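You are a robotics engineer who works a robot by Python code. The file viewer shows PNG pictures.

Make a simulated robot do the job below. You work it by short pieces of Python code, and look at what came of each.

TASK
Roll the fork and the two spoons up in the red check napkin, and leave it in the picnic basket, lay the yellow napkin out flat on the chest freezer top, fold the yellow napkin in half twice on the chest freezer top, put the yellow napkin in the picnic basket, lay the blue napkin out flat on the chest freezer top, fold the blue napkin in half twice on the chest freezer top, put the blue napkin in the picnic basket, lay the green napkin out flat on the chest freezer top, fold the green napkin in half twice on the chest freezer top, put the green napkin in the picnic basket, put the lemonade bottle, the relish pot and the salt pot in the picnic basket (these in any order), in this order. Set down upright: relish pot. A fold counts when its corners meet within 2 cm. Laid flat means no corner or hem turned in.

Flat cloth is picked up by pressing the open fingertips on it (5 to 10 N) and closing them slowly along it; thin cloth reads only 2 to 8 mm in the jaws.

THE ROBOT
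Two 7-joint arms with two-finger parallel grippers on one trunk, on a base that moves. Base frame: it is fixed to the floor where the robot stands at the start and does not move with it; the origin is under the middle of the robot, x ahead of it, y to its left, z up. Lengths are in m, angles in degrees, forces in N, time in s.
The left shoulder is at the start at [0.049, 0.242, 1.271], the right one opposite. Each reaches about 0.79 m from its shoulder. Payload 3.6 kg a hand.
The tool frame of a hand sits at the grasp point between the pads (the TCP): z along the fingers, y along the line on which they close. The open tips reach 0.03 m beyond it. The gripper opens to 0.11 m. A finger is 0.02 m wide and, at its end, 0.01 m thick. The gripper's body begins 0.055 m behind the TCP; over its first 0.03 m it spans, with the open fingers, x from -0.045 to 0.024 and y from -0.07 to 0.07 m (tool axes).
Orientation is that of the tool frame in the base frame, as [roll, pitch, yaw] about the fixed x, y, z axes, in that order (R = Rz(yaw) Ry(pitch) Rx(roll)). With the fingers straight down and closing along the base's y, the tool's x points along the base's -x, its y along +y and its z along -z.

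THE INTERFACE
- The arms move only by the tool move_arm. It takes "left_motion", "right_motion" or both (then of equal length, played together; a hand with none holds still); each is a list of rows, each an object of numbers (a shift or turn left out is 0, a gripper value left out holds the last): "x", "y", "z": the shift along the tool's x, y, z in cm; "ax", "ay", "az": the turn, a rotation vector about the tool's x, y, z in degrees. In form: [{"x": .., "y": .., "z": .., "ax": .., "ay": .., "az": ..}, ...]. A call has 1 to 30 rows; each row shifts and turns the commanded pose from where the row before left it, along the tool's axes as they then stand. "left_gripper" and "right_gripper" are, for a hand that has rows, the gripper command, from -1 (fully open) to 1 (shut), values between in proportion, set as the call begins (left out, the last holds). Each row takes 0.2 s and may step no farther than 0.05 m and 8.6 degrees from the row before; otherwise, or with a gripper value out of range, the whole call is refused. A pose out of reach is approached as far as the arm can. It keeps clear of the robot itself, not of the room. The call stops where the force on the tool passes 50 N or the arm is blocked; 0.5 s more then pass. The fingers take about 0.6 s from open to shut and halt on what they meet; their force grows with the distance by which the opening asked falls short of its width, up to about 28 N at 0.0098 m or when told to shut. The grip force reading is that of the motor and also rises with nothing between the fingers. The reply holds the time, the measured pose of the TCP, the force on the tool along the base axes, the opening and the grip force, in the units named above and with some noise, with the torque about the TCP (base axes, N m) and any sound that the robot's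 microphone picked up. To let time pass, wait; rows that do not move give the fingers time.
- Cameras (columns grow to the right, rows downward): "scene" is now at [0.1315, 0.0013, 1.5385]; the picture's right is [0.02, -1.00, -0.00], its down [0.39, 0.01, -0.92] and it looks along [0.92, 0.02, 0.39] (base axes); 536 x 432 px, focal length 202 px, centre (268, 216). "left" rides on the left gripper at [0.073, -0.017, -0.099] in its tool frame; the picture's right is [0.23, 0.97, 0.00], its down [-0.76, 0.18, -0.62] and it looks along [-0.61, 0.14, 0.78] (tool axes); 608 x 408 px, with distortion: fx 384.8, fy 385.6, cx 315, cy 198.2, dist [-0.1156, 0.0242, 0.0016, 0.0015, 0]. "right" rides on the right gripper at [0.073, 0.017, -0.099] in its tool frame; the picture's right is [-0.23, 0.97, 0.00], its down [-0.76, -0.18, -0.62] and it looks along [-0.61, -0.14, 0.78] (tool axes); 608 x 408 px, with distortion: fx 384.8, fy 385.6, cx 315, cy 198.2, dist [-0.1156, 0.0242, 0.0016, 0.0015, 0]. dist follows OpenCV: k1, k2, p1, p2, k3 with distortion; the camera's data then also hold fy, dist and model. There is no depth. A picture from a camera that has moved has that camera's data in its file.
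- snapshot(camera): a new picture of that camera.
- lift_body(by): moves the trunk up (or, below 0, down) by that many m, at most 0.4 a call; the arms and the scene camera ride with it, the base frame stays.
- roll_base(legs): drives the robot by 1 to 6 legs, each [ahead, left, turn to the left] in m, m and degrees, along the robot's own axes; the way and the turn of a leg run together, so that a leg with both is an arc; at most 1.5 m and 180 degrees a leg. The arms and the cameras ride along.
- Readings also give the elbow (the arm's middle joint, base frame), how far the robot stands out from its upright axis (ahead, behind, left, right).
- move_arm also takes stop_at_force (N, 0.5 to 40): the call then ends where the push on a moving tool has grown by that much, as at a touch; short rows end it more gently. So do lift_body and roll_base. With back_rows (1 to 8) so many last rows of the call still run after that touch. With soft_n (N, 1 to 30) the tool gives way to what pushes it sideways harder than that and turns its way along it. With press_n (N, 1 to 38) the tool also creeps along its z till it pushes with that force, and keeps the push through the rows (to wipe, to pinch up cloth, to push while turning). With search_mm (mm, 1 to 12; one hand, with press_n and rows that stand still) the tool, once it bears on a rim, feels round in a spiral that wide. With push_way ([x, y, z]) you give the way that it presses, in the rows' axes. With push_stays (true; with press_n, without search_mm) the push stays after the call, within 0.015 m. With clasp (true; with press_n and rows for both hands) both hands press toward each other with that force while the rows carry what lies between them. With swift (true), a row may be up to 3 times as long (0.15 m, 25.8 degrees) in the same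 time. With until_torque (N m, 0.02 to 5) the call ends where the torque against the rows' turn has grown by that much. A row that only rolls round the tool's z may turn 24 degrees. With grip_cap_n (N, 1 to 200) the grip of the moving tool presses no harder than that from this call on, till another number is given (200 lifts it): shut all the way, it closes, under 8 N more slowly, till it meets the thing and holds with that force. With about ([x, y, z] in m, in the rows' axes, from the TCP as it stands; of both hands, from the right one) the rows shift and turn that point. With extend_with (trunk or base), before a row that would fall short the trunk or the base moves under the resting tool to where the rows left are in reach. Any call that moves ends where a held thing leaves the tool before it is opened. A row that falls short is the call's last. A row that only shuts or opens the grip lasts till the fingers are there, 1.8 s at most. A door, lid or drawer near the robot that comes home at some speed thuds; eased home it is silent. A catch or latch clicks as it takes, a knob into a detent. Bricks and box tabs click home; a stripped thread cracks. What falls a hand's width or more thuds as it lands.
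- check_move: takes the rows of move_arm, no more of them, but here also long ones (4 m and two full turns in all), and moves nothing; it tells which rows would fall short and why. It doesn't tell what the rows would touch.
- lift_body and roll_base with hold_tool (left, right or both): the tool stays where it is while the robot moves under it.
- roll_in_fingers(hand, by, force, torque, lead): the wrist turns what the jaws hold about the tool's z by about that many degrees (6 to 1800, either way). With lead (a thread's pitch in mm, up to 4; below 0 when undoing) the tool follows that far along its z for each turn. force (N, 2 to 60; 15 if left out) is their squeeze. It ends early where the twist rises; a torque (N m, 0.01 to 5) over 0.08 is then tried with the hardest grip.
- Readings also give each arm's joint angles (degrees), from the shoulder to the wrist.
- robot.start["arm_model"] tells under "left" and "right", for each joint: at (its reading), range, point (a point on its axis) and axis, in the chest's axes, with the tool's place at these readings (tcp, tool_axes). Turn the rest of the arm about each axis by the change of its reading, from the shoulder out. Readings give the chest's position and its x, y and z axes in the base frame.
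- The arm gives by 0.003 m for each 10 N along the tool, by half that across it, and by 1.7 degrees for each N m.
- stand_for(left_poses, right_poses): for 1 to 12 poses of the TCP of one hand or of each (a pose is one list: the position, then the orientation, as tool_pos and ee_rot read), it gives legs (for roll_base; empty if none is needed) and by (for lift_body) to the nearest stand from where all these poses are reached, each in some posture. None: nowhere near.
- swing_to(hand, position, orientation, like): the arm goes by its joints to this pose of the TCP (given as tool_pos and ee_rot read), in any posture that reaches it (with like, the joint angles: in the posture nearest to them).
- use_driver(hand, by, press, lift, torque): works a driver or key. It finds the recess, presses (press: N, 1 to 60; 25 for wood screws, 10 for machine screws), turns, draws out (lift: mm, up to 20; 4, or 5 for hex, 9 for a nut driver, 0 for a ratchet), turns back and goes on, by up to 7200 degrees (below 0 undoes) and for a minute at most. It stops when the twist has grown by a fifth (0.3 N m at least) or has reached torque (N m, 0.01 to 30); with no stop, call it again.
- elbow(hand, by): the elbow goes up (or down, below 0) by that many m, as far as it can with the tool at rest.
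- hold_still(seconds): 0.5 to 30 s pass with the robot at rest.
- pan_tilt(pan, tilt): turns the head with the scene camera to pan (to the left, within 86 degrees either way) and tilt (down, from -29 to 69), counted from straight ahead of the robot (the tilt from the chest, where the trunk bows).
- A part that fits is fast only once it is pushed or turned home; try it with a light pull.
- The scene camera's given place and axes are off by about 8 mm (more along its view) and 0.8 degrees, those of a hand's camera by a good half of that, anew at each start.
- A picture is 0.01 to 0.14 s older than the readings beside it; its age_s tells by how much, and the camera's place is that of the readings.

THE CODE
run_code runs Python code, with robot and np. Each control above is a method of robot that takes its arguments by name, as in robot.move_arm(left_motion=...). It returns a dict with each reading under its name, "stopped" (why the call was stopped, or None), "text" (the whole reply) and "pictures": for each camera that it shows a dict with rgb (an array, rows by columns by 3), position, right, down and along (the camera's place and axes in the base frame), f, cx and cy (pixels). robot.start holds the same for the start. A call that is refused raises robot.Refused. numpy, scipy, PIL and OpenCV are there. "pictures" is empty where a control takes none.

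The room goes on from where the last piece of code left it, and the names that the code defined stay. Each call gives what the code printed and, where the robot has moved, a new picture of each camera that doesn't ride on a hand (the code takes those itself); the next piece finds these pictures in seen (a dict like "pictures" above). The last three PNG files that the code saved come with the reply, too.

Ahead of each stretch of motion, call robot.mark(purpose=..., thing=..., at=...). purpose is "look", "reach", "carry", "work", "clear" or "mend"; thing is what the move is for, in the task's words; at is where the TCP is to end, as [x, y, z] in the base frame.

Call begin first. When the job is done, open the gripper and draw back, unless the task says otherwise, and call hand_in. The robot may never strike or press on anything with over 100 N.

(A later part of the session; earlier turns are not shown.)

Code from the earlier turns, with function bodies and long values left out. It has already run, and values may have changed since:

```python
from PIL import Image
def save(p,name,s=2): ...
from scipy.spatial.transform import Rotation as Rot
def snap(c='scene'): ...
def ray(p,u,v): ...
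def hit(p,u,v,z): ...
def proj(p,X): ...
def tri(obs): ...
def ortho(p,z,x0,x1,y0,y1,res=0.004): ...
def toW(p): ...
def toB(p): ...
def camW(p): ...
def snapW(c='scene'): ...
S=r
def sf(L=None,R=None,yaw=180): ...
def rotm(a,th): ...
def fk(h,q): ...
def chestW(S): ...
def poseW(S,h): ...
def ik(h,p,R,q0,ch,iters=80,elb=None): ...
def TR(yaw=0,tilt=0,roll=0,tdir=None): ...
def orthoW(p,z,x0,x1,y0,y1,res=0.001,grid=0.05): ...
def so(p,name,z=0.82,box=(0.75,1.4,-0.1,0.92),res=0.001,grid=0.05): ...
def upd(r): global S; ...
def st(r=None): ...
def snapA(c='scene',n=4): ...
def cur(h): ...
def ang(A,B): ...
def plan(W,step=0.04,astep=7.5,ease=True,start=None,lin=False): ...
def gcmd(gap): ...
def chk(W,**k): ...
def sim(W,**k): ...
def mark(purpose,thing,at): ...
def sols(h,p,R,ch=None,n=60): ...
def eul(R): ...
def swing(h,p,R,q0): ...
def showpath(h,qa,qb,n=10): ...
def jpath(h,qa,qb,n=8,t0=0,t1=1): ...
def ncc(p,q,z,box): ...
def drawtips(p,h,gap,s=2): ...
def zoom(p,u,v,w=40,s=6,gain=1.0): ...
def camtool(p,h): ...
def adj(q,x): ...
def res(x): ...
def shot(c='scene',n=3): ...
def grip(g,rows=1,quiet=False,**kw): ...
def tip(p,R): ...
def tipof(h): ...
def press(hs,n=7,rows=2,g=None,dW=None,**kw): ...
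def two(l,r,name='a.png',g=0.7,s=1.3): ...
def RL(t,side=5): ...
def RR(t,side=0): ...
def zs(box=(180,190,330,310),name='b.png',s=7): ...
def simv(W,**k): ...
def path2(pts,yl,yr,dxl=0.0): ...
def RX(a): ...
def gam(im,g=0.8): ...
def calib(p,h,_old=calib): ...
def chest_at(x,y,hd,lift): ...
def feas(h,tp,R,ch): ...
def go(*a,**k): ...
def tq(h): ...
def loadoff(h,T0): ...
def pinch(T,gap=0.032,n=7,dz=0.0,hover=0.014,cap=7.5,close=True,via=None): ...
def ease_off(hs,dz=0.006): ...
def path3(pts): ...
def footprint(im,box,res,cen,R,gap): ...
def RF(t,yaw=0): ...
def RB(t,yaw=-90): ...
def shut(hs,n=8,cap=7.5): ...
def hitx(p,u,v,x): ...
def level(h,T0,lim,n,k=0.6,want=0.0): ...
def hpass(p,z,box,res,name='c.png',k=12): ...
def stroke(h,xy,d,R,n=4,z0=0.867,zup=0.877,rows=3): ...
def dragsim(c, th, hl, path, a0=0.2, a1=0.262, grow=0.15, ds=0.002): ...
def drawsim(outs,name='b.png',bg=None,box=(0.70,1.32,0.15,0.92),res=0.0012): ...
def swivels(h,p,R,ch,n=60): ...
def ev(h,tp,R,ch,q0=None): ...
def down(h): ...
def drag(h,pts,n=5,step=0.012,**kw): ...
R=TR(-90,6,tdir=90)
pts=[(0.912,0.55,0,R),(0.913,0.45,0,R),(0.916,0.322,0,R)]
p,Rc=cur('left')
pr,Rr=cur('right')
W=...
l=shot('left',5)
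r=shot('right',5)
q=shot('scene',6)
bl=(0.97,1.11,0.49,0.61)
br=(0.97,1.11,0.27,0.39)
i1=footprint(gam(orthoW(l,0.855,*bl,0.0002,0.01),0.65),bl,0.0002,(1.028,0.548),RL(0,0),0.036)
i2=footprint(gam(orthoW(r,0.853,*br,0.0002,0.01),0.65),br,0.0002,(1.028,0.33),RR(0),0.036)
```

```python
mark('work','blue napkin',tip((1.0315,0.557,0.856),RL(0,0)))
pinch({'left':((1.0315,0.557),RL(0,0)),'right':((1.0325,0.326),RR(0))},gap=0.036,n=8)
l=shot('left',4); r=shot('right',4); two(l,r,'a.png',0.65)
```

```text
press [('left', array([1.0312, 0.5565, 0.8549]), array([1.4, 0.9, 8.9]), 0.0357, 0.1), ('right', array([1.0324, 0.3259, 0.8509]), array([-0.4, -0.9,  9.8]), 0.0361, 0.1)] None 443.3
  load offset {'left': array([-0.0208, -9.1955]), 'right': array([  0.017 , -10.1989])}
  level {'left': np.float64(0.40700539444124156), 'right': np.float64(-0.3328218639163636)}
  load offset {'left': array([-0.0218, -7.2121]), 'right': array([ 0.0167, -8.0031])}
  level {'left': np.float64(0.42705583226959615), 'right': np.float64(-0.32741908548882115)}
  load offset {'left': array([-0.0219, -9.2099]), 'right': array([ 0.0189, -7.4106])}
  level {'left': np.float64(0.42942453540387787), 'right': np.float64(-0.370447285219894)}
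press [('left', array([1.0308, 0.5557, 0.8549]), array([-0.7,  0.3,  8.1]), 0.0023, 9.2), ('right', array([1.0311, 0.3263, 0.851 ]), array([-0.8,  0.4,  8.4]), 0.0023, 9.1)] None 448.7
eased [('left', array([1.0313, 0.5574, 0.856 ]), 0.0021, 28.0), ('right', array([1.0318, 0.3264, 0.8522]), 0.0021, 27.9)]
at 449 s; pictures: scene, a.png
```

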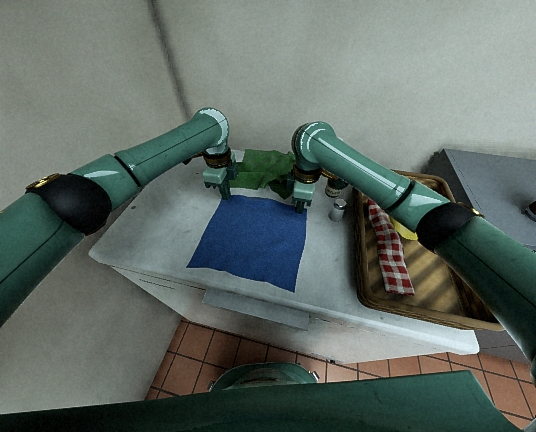

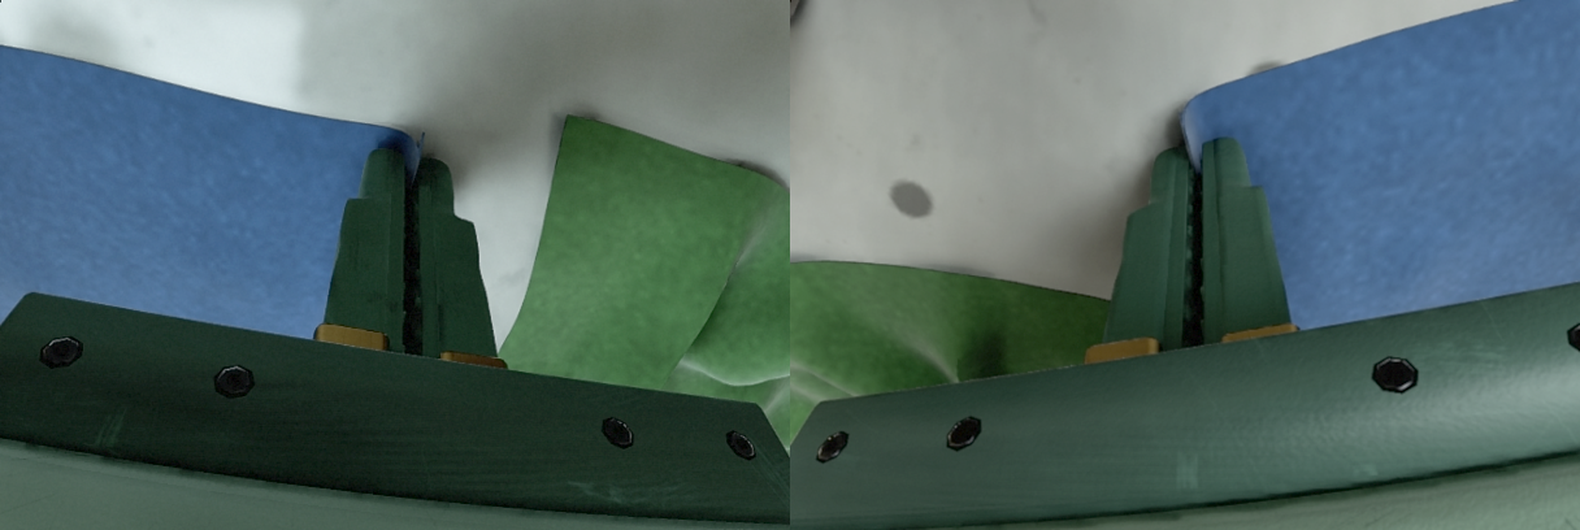

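```python
mark('work','blue napkin',tip((0.90,0.554,0.868),RL(40,8)))
W=path3([(1.06,0.556,1.06,0.327,0.885,8,0),(1.07,0.555,1.07,0.327,0.925,16,2),(1.0,0.554,1.0,0.327,0.945,26,4),(0.94,0.554,0.94,0.327,0.90,35,6)])
simv(W)
go(W,step=0.02,hold=2)
l=shot('left',5); r=shot('right',5); two(l,r,'a.png',0.65)
q=shot('scene',6); Image.fromarray(gam(orthoW(q,0.853,0.72,1.2,0.2,0.72,0.0006,0.05),0.7)).save('b.png')
bl=(0.82,1.03,0.49,0.63); br=(0.82,1.03,0.25,0.39)
i1=gam(orthoW(l,0.855,*bl,0.00025,0.01),0.65); i2=gam(orthoW(r,0.853,*br,0.00025,0.01),0.65)
Image.fromarray(np.concatenate([i1,i2],1)).save('c.png')
```

```text
left err 0.0001 q [  76.   37.  -82.  122.   69. -103.   10.] elb [0.67 0.78 1.07] maxY 0.782 minZ 1.066 margin j4 22
right err 0.0001 q [  74.   27.  -85.  129.   94. -147.   76.] elb [0.92 0.06 1.05] maxY 0.073 minZ 1.026 margin j4 15
t 452.6 stopped None | base [0.4864 0.2987] 17.6 chest [0.5381 0.3143 1.1704] pitch 9.4 out [0.52, 0.32, 0.47, 0.42]
  left [0.9225 0.5498 0.9261] z [ 0.56  0.1  -0.82] y [0.82 0.01 0.57] F [ 0.5  0.1 -0.5] gap 0.0021 g 27.9 elb [0.67 0.78 1.06] q [  76   37  -81  122   70 -104   10]
  right [0.923  0.3271 0.9257] z [ 0.57 -0.   -0.82] y [-0.82  0.   -0.57] F [0.  0.8 0.3] gap 0.0021 g 28.6 elb [0.92 0.06 1.06] q [  78   27  -88  129   94 -143   76]
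at 453 s; pictures: scene, a.png, b.png, c.png
```

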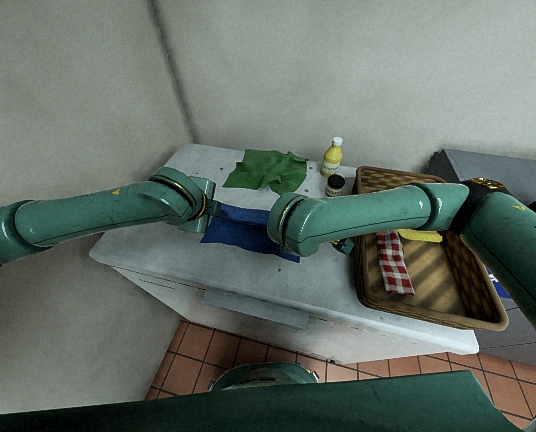

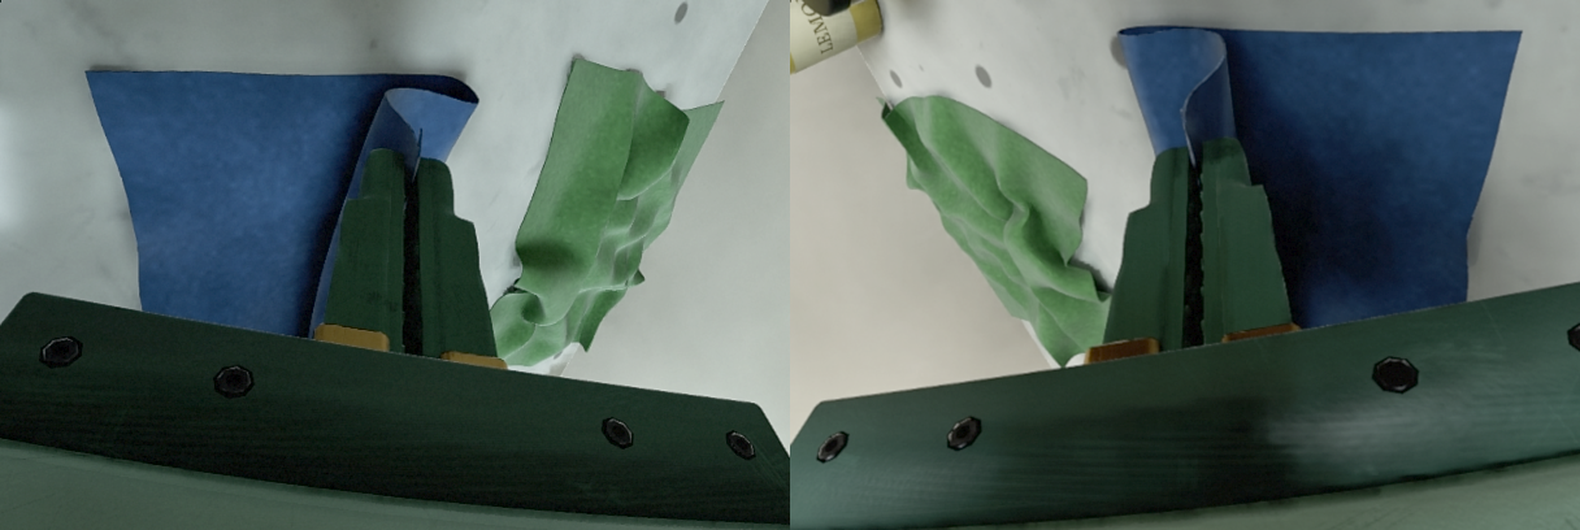

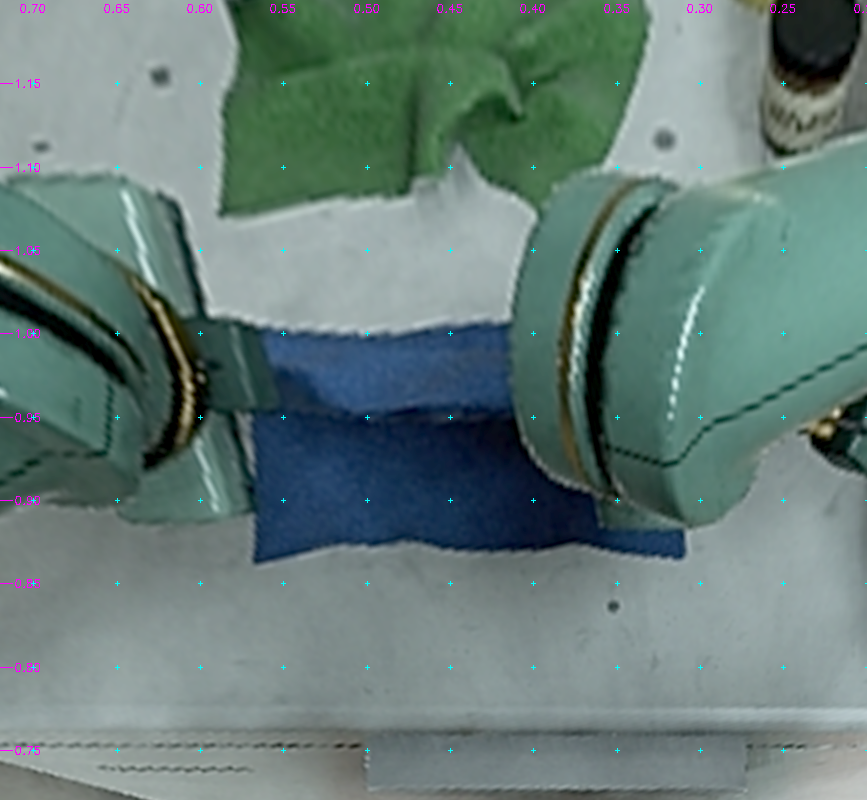

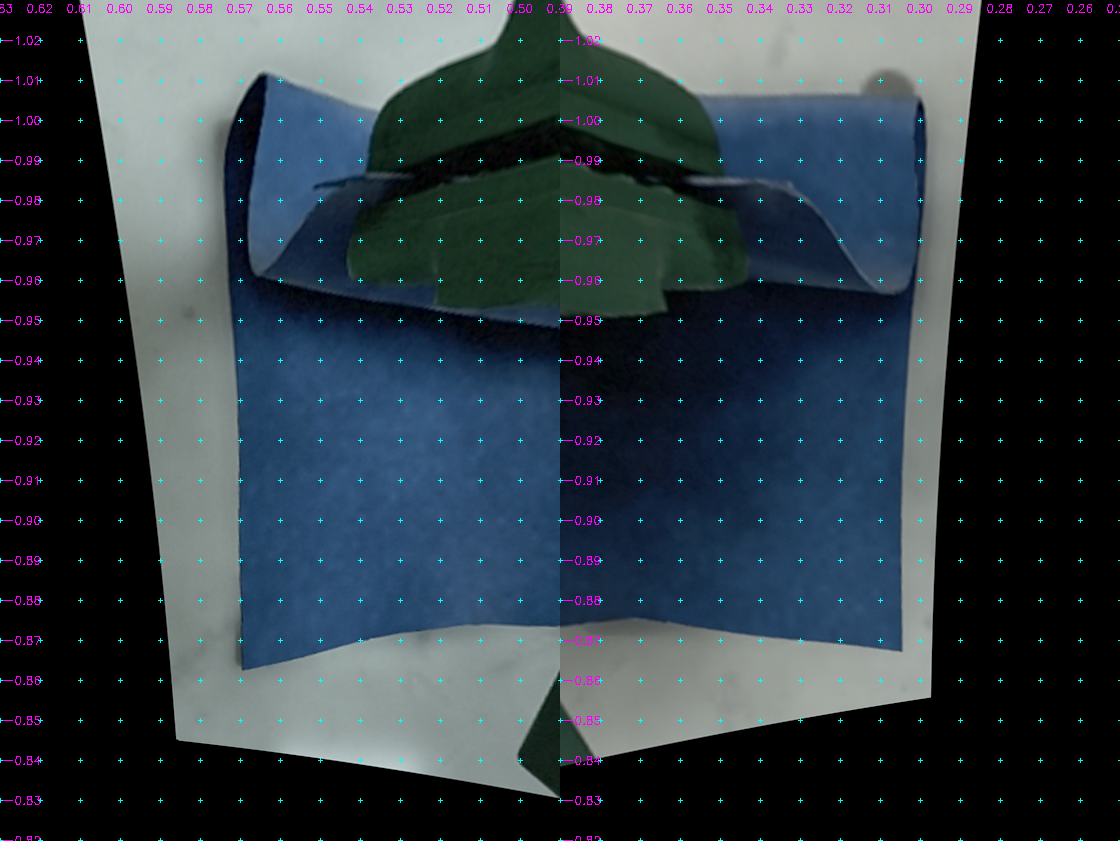

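```python
W={'left':[(tip((0.9045,0.550,0.870),RL(40,8)),RL(40,8))],'right':[(tip((0.909,0.3238,0.8675),RR(40)),RR(40))]}
simv(W)
go(W,step=0.012,hold=2)
l=shot('left',5); r=shot('right',5); two(l,r,'a.png',0.65)
i1=gam(orthoW(l,0.860,*bl,0.00025,0.01),0.65); i2=gam(orthoW(r,0.858,*br,0.00025,0.01),0.65)
Image.fromarray(np.concatenate([i1,i2],1)).save('c.png')
```

```text
left err 0.0 q [  69.   39.  -86.  129.   55. -107.   18.] elb [0.65 0.78 1.04] maxY 0.784 minZ 1.037 margin j4 15
right err 0.0 q [  75.   24.  -98.  131.   89. -150.   90.] elb [0.92 0.08 1.04] maxY 0.075 minZ 1.042 margin j4 13
t 454.3 stopped None | base [0.4864 0.2987] 17.6 chest [0.5382 0.3145 1.1701] pitch 9.4 out [0.49, 0.32, 0.48, 0.4]
  left [0.8858 0.5457 0.892 ] z [ 0.64  0.14 -0.76] y [0.76 0.   0.65] F [ 0.3  0.  -0.3] gap 0.0021 g 28.0 elb [0.65 0.78 1.04] q [  69   39  -86  129   55 -106   18]
  right [0.8903 0.3236 0.89  ] z [ 0.64  0.   -0.77] y [-0.77  0.   -0.64] F [0.1 0.8 0.2] gap 0.0021 g 27.8 elb [0.93 0.08 1.07] q [  81   23 -104  131   88 -143   90]
at 455 s; pictures: scene, a.png, c.png
```

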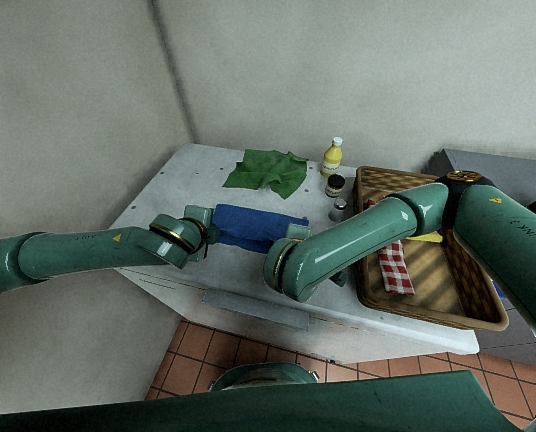

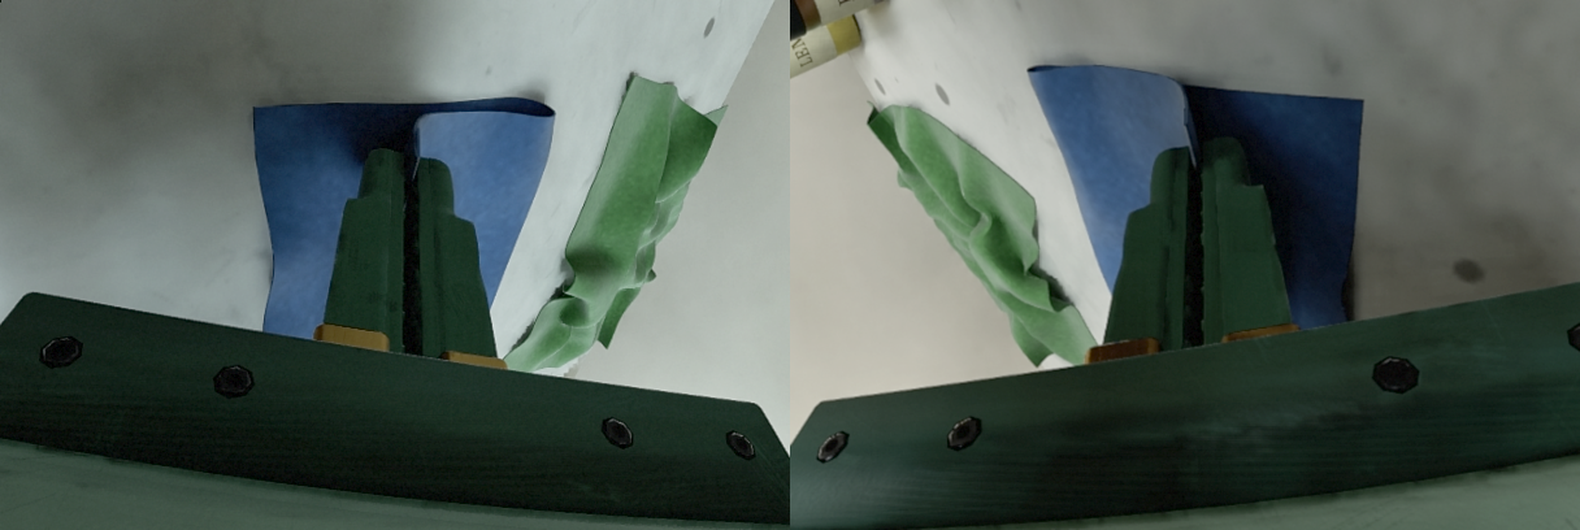

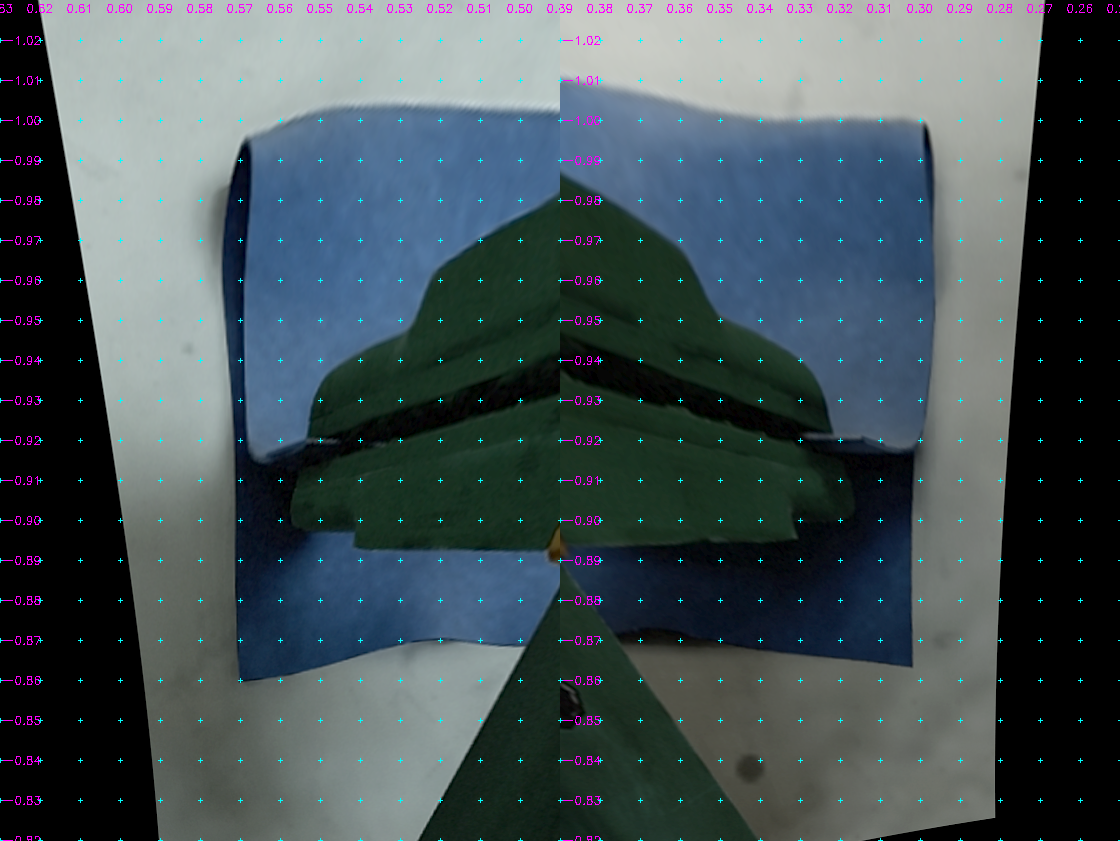

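```python
mark('clear','blue napkin',tip((0.88,0.55,0.91),RL(25,8)))
grip({'left':0.018,'right':0.018},rows=2,quiet=True)
W={}
for h,Rf in (('left',RL(25,8)),('right',RR(25))):
    p,Rc=cur(h); t=tipof(h)
    W[h]=[(p-0.028*Rc[:,2]+[-0.008,0,-0.005],Rc),(tip((t[0]-0.032,t[1],t[2]+0.045),Rf),Rf)]
simv(W)
go(W,step=0.012,hold=3)
l=shot('left',5); r=shot('right',5); two(l,r,'a.png',0.65)
i1=gam(orthoW(l,0.857,*bl,0.00025,0.01),0.65); i2=gam(orthoW(r,0.855,*br,0.00025,0.01),0.65)
Image.fromarray(np.concatenate([i1,i2],1)).save('c.png')
```

```text
left err 0.0 q [  79.   38.  -81.  131.   91. -121.   23.] elb [0.67 0.79 1.08] maxY 0.787 minZ 1.036 margin j4 9
right err 0.0 q [  86.   25.  -91.  135.  109. -138.   86.] elb [0.93 0.08 1.1 ] maxY 0.101 minZ 1.082 margin j4 9
t 457.7 stopped None | base [0.4864 0.2987] 17.6 chest [0.538  0.3144 1.1701] pitch 9.4 out [0.47, 0.32, 0.47, 0.41]
  left [0.8606 0.5457 0.9412] z [ 0.42  0.14 -0.9 ] y [ 0.91 -0.    0.42] F [ 0.2  0.2 -0.6] gap 0.0181 g 0.0 elb [0.67 0.79 1.08] q [  80   38  -81  131   91 -121   23]
  right [0.864  0.3232 0.9389] z [ 0.43  0.01 -0.9 ] y [-0.9   0.   -0.43] F [-0.5  0.5  0.2] gap 0.0181 g 0.0 elb [0.94 0.08 1.13] q [  92   25  -96  135  105 -130   83]
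at 458 s; pictures: scene, a.png, c.png
```

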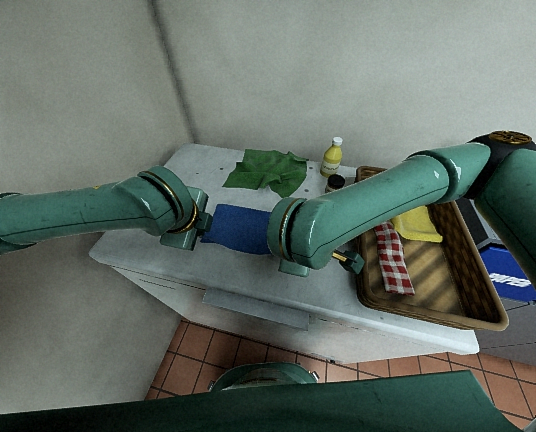

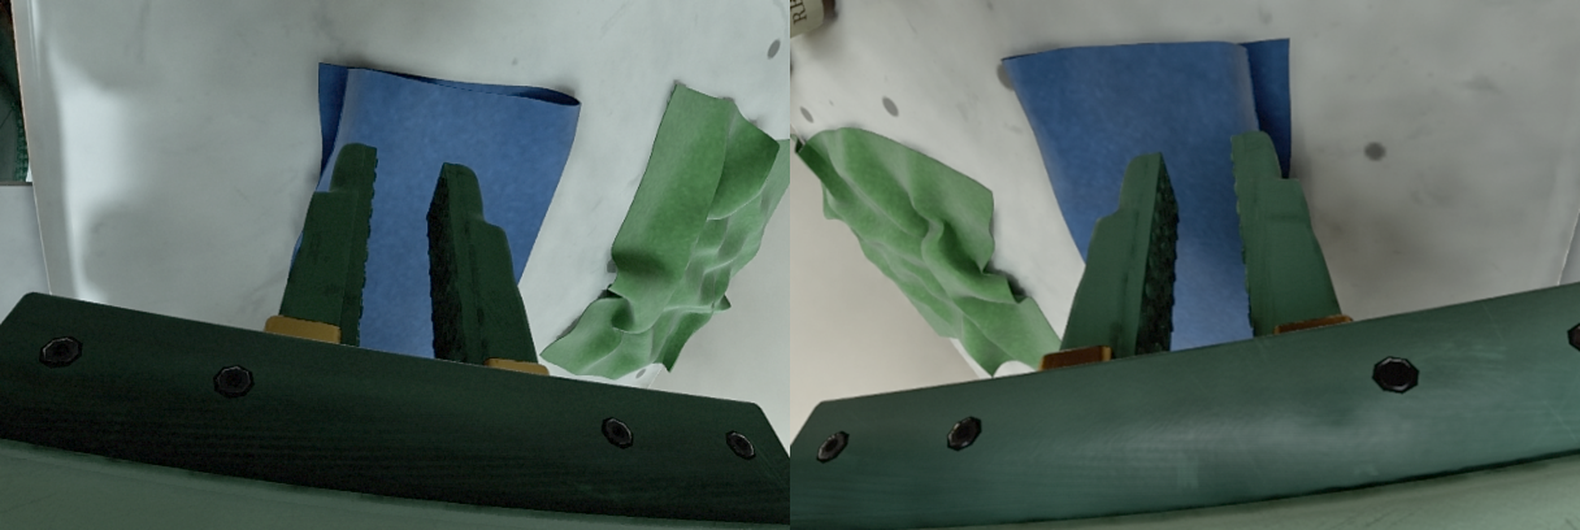

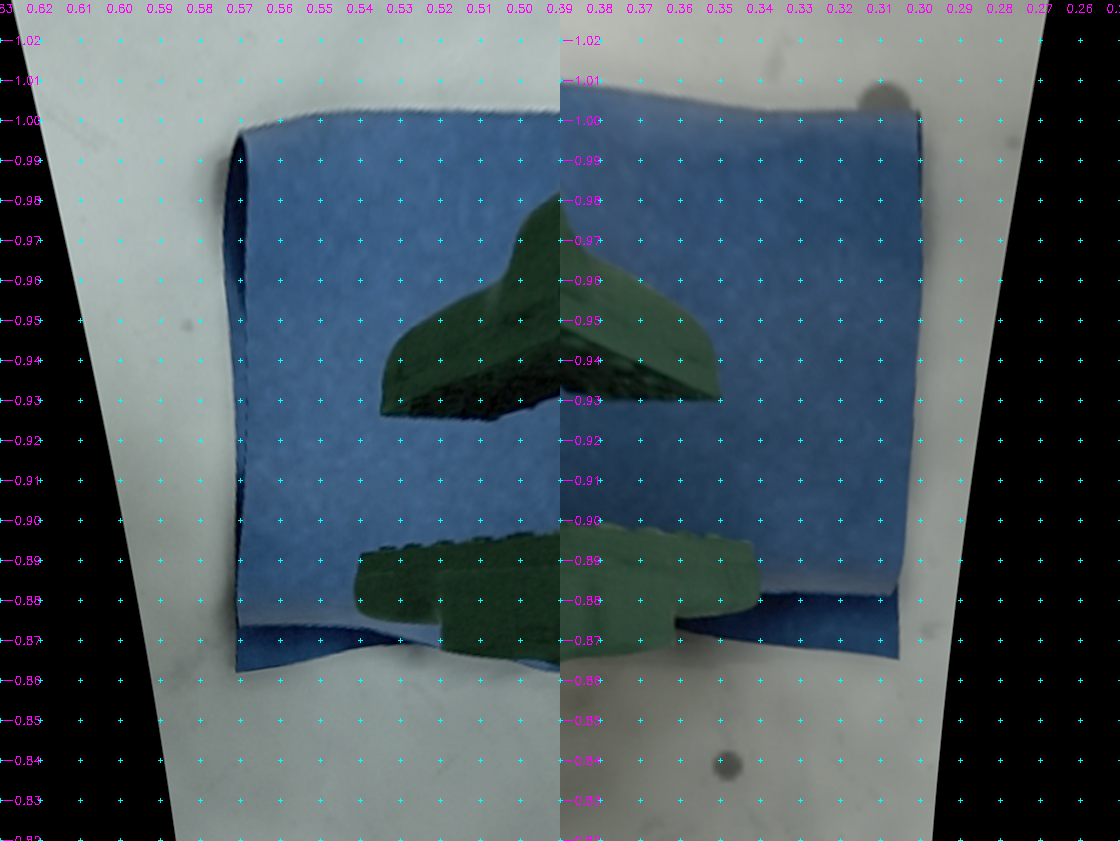

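```python
mark('work','blue napkin',tip((0.879,0.557,0.857),RL(3,6)))
RLp=RL(3,6); RRp=RR(3)
W={'left':[(tip((0.888,0.558,0.882),RLp),RLp),(tip((0.879,0.558,0.862),RLp),RLp)],'right':[(tip((0.894,0.317,0.880),RRp),RRp),(tip((0.884,0.317,0.858),RRp),RRp)]}
simv(W)
go(W,grip={'left':0.0,'right':0.0},step=0.012,hold=1,quiet=True)
press(['left','right'],5,rows=4)
W={'left':[(tip((0.882,0.557,0.89),RLp),RLp)],'right':[(tip((0.887,0.318,0.888),RRp),RRp)]}
go(W,step=0.02,hold=3)
l=shot('left',5); r=shot('right',5); two(l,r,'a.png',0.65)
i1=gam(orthoW(l,0.857,*bl,0.00025,0.01),0.65); i2=gam(orthoW(r,0.855,*br,0.00025,0.01),0.65)
Image.fromarray(np.concatenate([i1,i2],1)).save('c.png')
```

```text
left err 0.0 q [  79.   32.  -81.  110.  108. -119.    8.] elb [0.69 0.77 1.07] maxY 0.782 minZ 1.073 margin j4 18
right err 0.0 q [  77.   32.  -84.  121.  107. -117.   54.] elb [0.92 0.03 1.07] maxY 0.063 minZ 1.065 margin j4 11
press [('left', array([0.8787, 0.5587, 0.8547]), array([0.4, 0.4, 0.6]), 0.0, 21.9), ('right', array([0.8847, 0.3171, 0.8528]), array([-0.5, -0.3,  2.8]), 0.0, 21.6)] None 461.0
t 462.3 stopped None | base [0.4864 0.2987] 17.6 chest [0.5382 0.3144 1.1699] pitch 9.4 out [0.51, 0.32, 0.44, 0.44]
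  left [0.8807 0.5543 0.9195] z [ 0.05  0.1  -0.99] y [ 1.   -0.01  0.05] F [ 0.1  0.1 -0.4] gap 0.0 g 21.8 elb [0.7  0.77 1.1 ] q [  84   32  -82  110  113 -121   10]
  right [0.8856 0.3178 0.9164] z [ 0.05  0.   -1.  ] y [-1.   -0.   -0.05] F [-0.2  0.5 -0.4] gap 0.0 g 22.2 elb [0.93 0.03 1.09] q [  82   32  -84  122  113 -118   55]
at 462 s; pictures: scene, a.png, c.png
```

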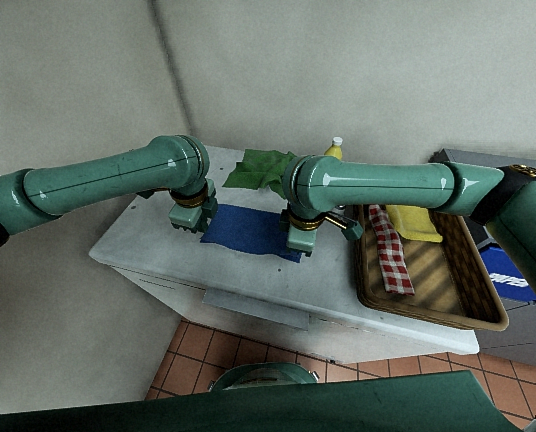

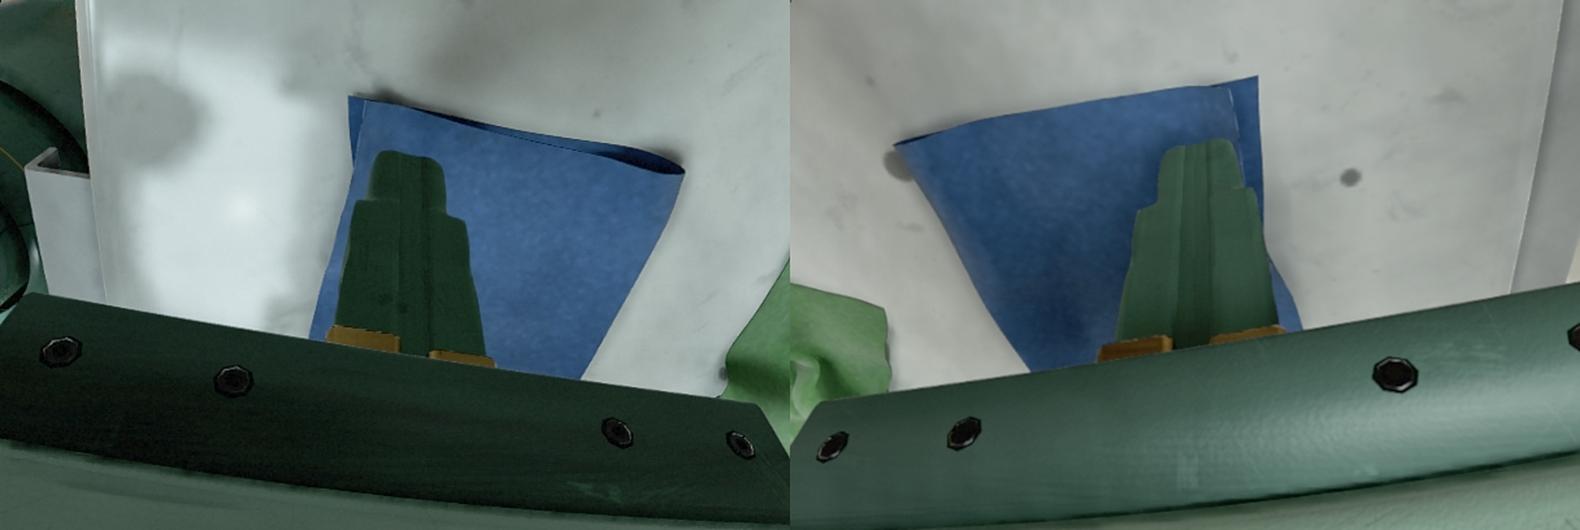

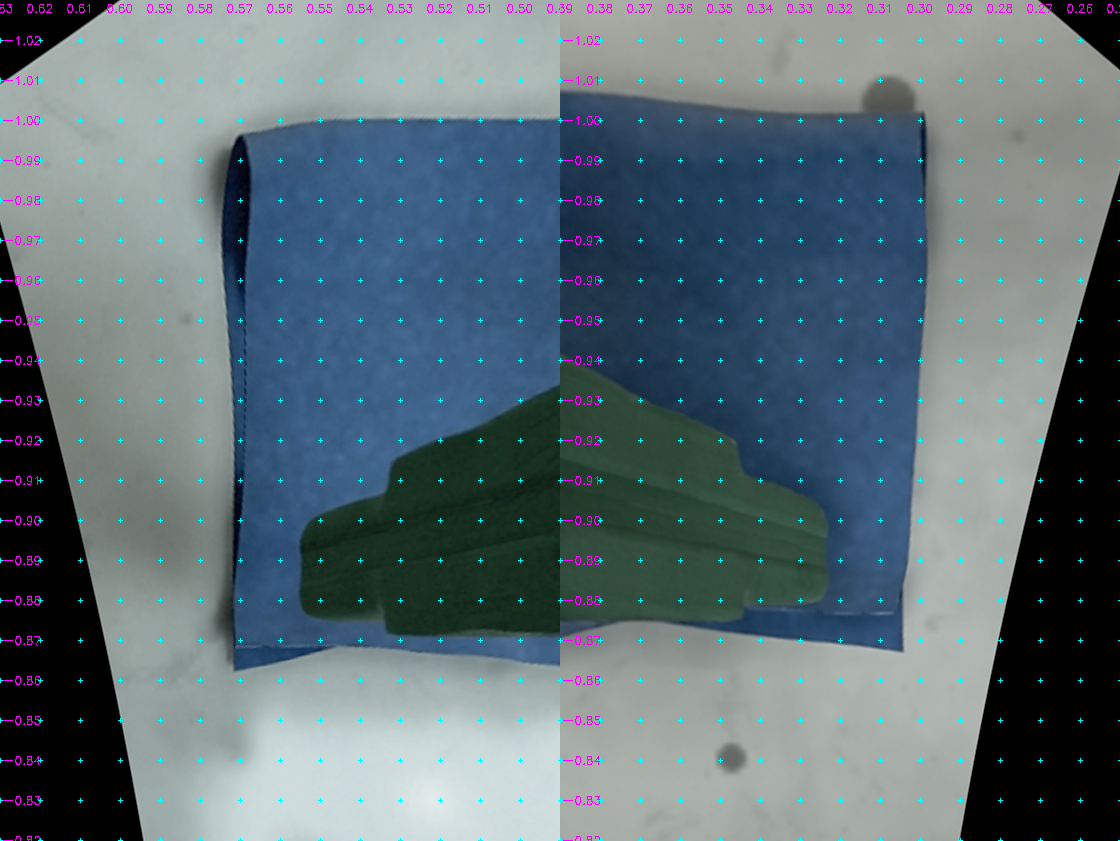

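```python
Wl={'left':[(tip((0.93,0.556,0.858),RF(-1.5)),RF(-1.5)),(tip((0.93,0.53,0.91),RF(5)),RF(5)),(tip((0.93,0.45,0.945),RF(20)),RF(20)),(tip((0.93,0.38,0.90),RF(35)),RF(35)),(tip((0.93,0.345,0.87),RF(40)),RF(40)),(tip((0.93,0.315,0.90),RF(35)),RF(35))],
'right':[(tip((0.95,0.15,1.0),RR(5)),RR(5))]+[(tip((1.0,0.0,1.02),RR(5)),RR(5))]*5}
simv(Wl); print(chk(Wl))
Wr={'right':[(tip((0.93,0.556,0.858),RF(-1.5)),RF(-1.5)),(tip((0.93,0.556,0.858),RF(-5)),RF(-5)),(tip((0.93,0.53,0.91),RF(5)),RF(5)),(tip((0.93,0.45,0.945),RF(20)),RF(20)),(tip((0.93,0.345,0.87),RF(40)),RF(40))]}
simv(Wr)
```

```text
left err 0.1243 q [  86.  -21.  -92.   49.  134. -162.  134.] elb [0.79 0.5  1.1 ] maxY 0.765 minZ 1.085 margin j2 2
right err 0.0001 q [  90.   85.  -66.  115.  135. -124.    1.] elb [ 0.77 -0.19  1.17] maxY 0.034 minZ 1.094 margin j4 14
rows 25 | left hand would fall short: row 23, 24 (row 23: joint 2, 6 at its end (1 is at the shoulder); short by 0.019 m and 2.0 degrees; no clear posture reaches the last pose from here; it does with the base -0.071 m ahead and -0.071 to the left and the trunk moved by -0.15; with extend_with the robot looks for a place from which the rows are in reach)
left hand would fall short: row 23, 24 (row 23: joint 2, 6 at its end (1 is at the shoulder); short by 0.019 m and 2.0 degrees; no clear posture reaches the last pose from here; it does with the base -0.071 m ahead and -0.071 to the left and the trunk moved by -0.15; with extend_with the robot looks for a place from which the rows are in reach)
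right err 0.0002 q [ 59.  52. -68. 121.  88. -63.  96.] elb [ 0.86 -0.08  1.04] maxY 0.280 minZ 1.037 margin j2 8
at 462 s; pictures: scene
```

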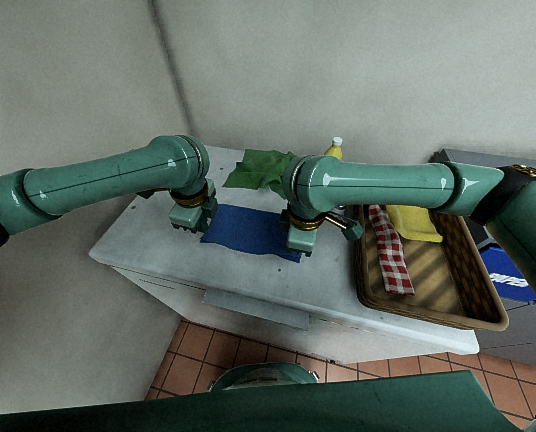

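```python
def RG(t): return RF(t)@Rot.from_euler('z',180,degrees=True).as_matrix()
Rw=TR(-75,22,tdir=50)
mark('reach','blue napkin',tip((0.93,0.555,0.856),RG(-1.5)))
W={'left':[(tip((0.93,0.63,0.94),TR(-85,12,tdir=70)),TR(-85,12,tdir=70)),(tip((1.02,0.745,1.0),Rw),Rw)],
   'right':[(tip((0.90,0.39,0.92),TR(120)),TR(120)),(tip((0.925,0.553,0.89),RG(-1)),RG(-1))]}
simv(W); print(chk(W))
go(W,grip={'right':0.036},step=0.025,hold=2)
r=shot('right',6); Image.fromarray(gam(r['rgb'],0.65)).resize((1216,816),Image.LANCZOS).save('a.png')
bx=(0.84,1.02,0.49,0.62); Image.fromarray(footprint(gam(orthoW(r,0.854,*bx,0.0002,0.01),0.65),bx,0.0002,(0.925,0.553),RG(-1),0.036)).save('c.png')
```

```text
left err 0.0001 q [  92.   34.  -71.   78.  100. -120.  -13.] elb [0.7  0.78 1.14] maxY 0.781 minZ 1.100 margin j4 35
right err 0.0 q [  76.  -16.  -64.   57.  100. -130.  -52.] elb [0.86 0.28 1.06] maxY 0.279 minZ 1.063 margin j2 7
rows 14 | every row is in reach
every row is in reach
t 465.6 stopped None | base [0.4864 0.2986] 17.6 chest [0.538  0.3142 1.1708] pitch 9.4 out [0.68, 0.32, 0.46, 0.31]
  left [1.0132 0.7359 1.0279] z [ 0.24  0.29 -0.93] y [0.93 0.21 0.31] F [ 0.3  0.1 -0.4] gap 0.0 g 21.9 elb [0.7  0.77 1.14] q [  92   33  -71   78  100 -120  -12]
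  right [0.9262 0.5528 0.9195] z [-0.01 -0.02 -1.  ] y [-0.   -1.    0.02] F [-0.1  0.1 -0.5] gap 0.0359 g 0.0 elb [0.86 0.28 1.07] q [  77  -16  -64   56  100 -129  -52]
at 466 s; pictures: scene, a.png, c.png
```

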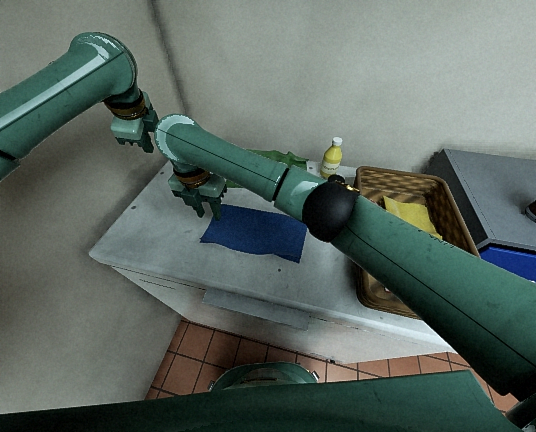

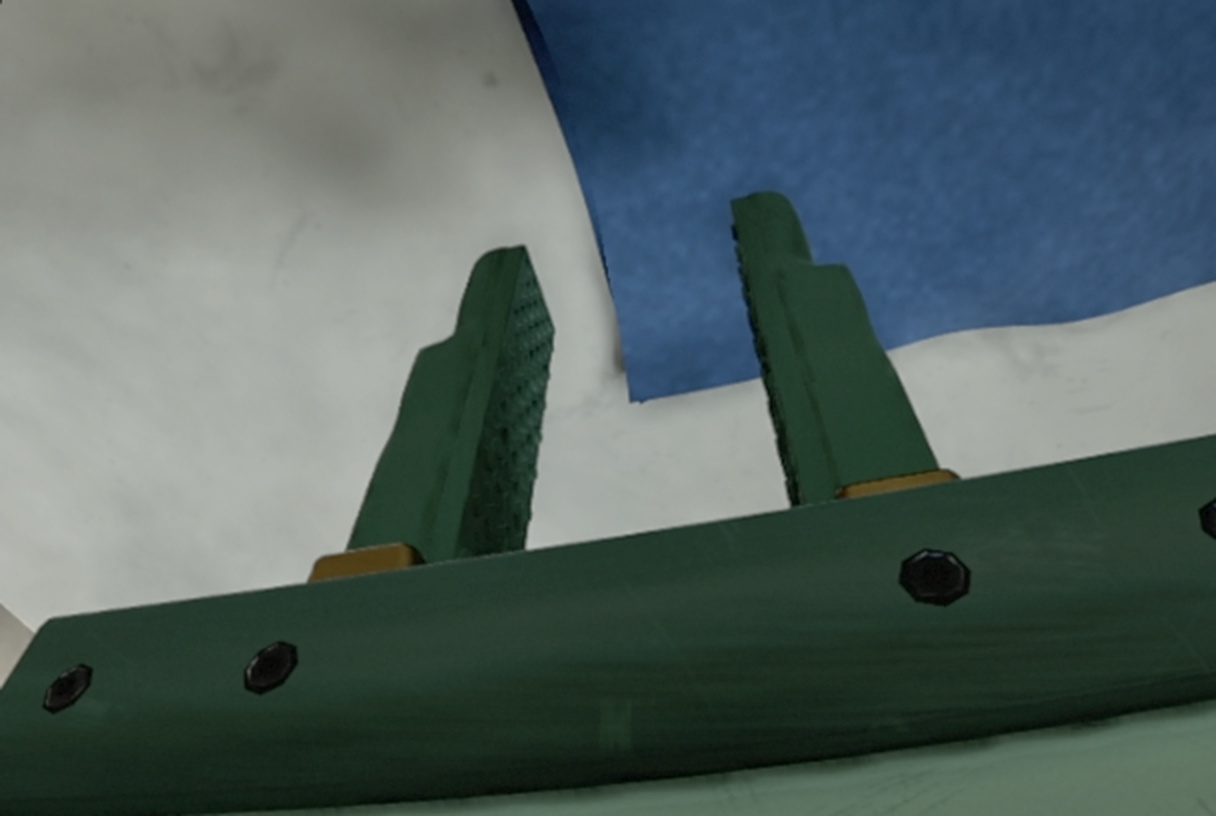

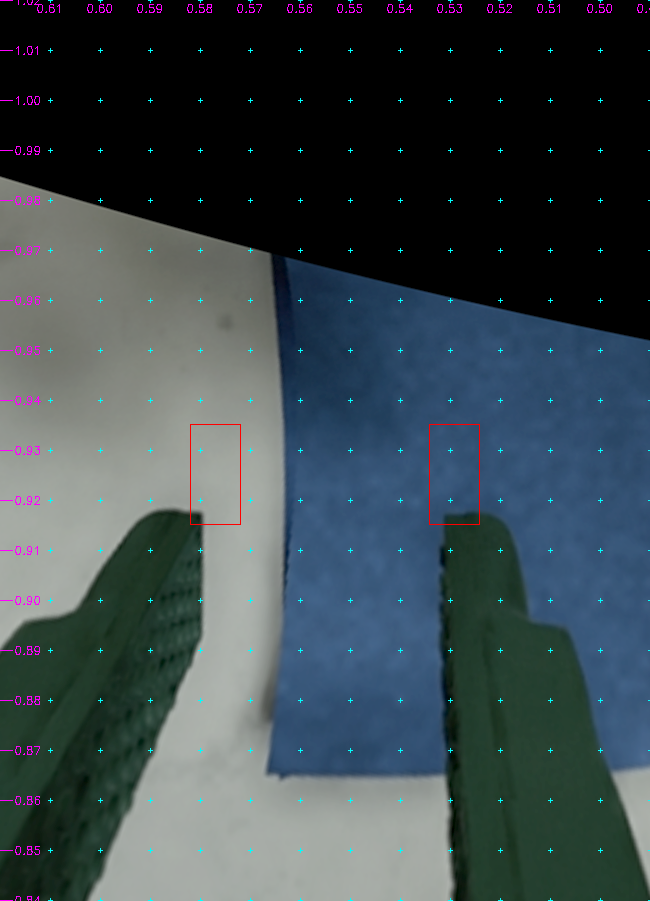

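```python
def pinch2(h,xy,R0,outer,gap,thick,n=8,steps=None,close=True):
    """R0 vertical pose; outer=+1/-1: which tool-y finger is the outer one"""
    th=lambda g: np.degrees(np.arctan(thick/(g+0.004)))
    R=R0@Rot.from_euler('x',outer*th(gap),degrees=True).as_matrix()
    zc=0.8545+(0.003 if h=='left' else 0)+thick/2
    go({h:[(tip((*xy,zc+0.012),R),R),(tip((*xy,zc),R),R)]},grip={h:gap},step=0.015,quiet=True,hold=2)
    T0={h:tq(h)}
    press([h],n,rows=3)
    print('  load (+ = on outer)',round(outer*loadoff(h,T0)[0],4))
    if close: close2(h,T0,outer,gap,thick,n,steps)
    return T0
def close2(h,T0,outer,gap,thick,n=8,steps=None):
    th=lambda g: np.degrees(np.arctan(thick/(g+0.004)))
    g0=gap
    for g in (steps or [gap-0.011,gap-0.022])+[0.0]:
        da=outer*(th(max(g,0.009))-th(g0))
        upd(robot.move_arm(**{h+'_motion':[{'ax':float(da/2)}]*2,h+'_gripper':gcmd(g)},about=[0,0,0.03],press_n=n,grip_cap_n=15))
        print('  g',S[h+'_finger_gap'],'z',tipof(h)[2].round(4),'load',round(outer*loadoff(h,T0)[0],4),S['time']); g0=max(g,0.009)
    ease_off([h])
mark('work','blue napkin',tip((0.926,0.547,0.853),RG(-2)))
T0=pinch2('right',(0.926,0.547),TR(180),-1,0.036,0.0014)
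r=shot('right',4); Image.fromarray(gam(r['rgb'],0.65)).resize((1216,816),Image.LANCZOS).save('a.png')
```

```text
press [('right', array([0.9268, 0.5466, 0.8497]), array([ 0.9, -1.4,  8.7]), 0.0357, 0.0)] None 468.6
  load (+ = on outer) 0.0098
  g 0.0233 z 0.8501 load -0.0074 469.3
  g 0.0139 z 0.8502 load -0.0082 470.0
  g 0.004 z 0.8501 load -0.006 470.7
eased [('right', array([0.9265, 0.5472, 0.8527]), 0.004, 23.5)]
at 472 s; pictures: scene, a.png
```

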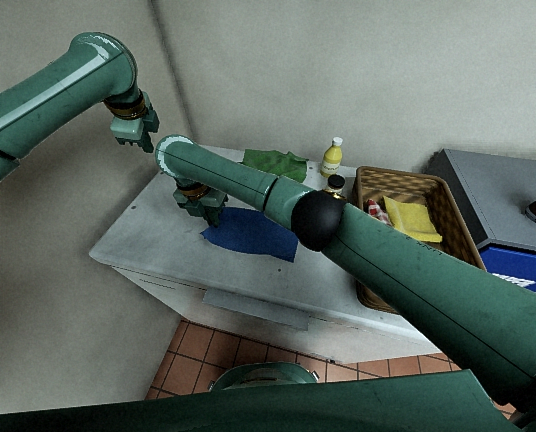

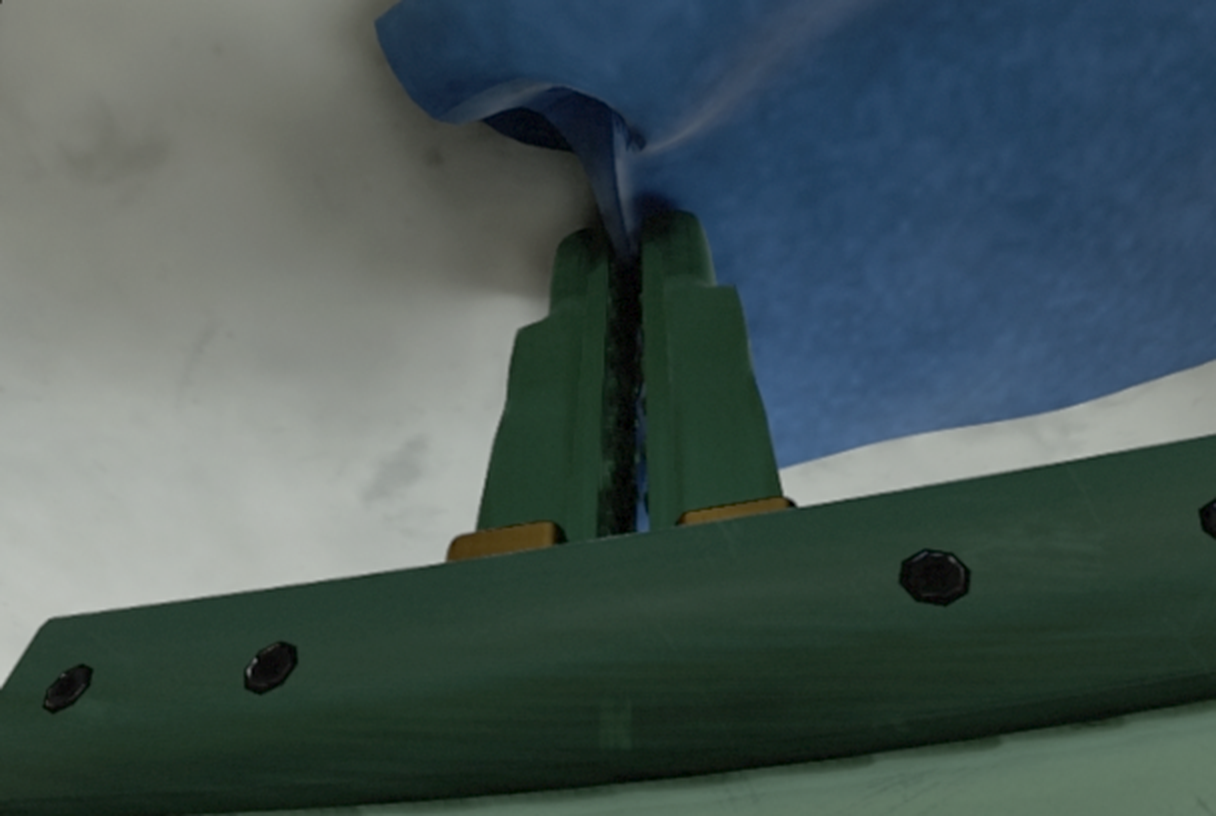

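```python
mark('work','blue napkin',tip((0.931,0.362,0.868),RG(40)))
W={'right':[(tip((0.927,0.527,0.895),RG(2)),RG(2)),(tip((0.928,0.465,0.94),RG(18)),RG(18)),(tip((0.93,0.40,0.903),RG(33)),RG(33))]}
simv(W)
go(W,step=0.02,hold=2)
r=shot('right',6); Image.fromarray(gam(r['rgb'],0.65)).resize((1216,816),Image.LANCZOS).save('a.png')
bx=(0.83,1.03,0.28,0.50); Image.fromarray(gam(orthoW(r,0.853,*bx,0.00025,0.01),0.65)).save('c.png')
q=shot('scene',6); Image.fromarray(gam(orthoW(q,0.855,0.80,1.06,0.26,0.54,0.0004,0.02),0.6)).save('b.png')
```

```text
right err 0.0001 q [  44.   23.  -38.  117.   93. -114.  -66.] elb [0.84 0.05 0.94] maxY 0.275 minZ 0.940 margin j2 8
  >> ['the right forearm leant on something, up to 14 N']
t 474.5 stopped None | base [0.4863 0.2987] 17.6 chest [0.5376 0.3145 1.171 ] pitch 9.3 out [0.68, 0.32, 0.46, 0.42]
  left [1.0131 0.7364 1.0277] z [ 0.24  0.29 -0.93] y [0.93 0.21 0.31] F [ 0.3  0.1 -0.4] gap 0.0 g 21.8 elb [0.7  0.77 1.14] q [  92   33  -71   78  100 -120  -12]
  right [0.9298 0.3837 0.9289] z [ 0.    0.54 -0.84] y [-0.   -0.84 -0.54] F [-0.4  0.3 -0.5] gap 0.004 g 23.6 elb [0.84 0.05 0.94] q [  46   23  -40  117   93 -113  -65]
at 474 s; pictures: scene, a.png, c.png, b.png
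```

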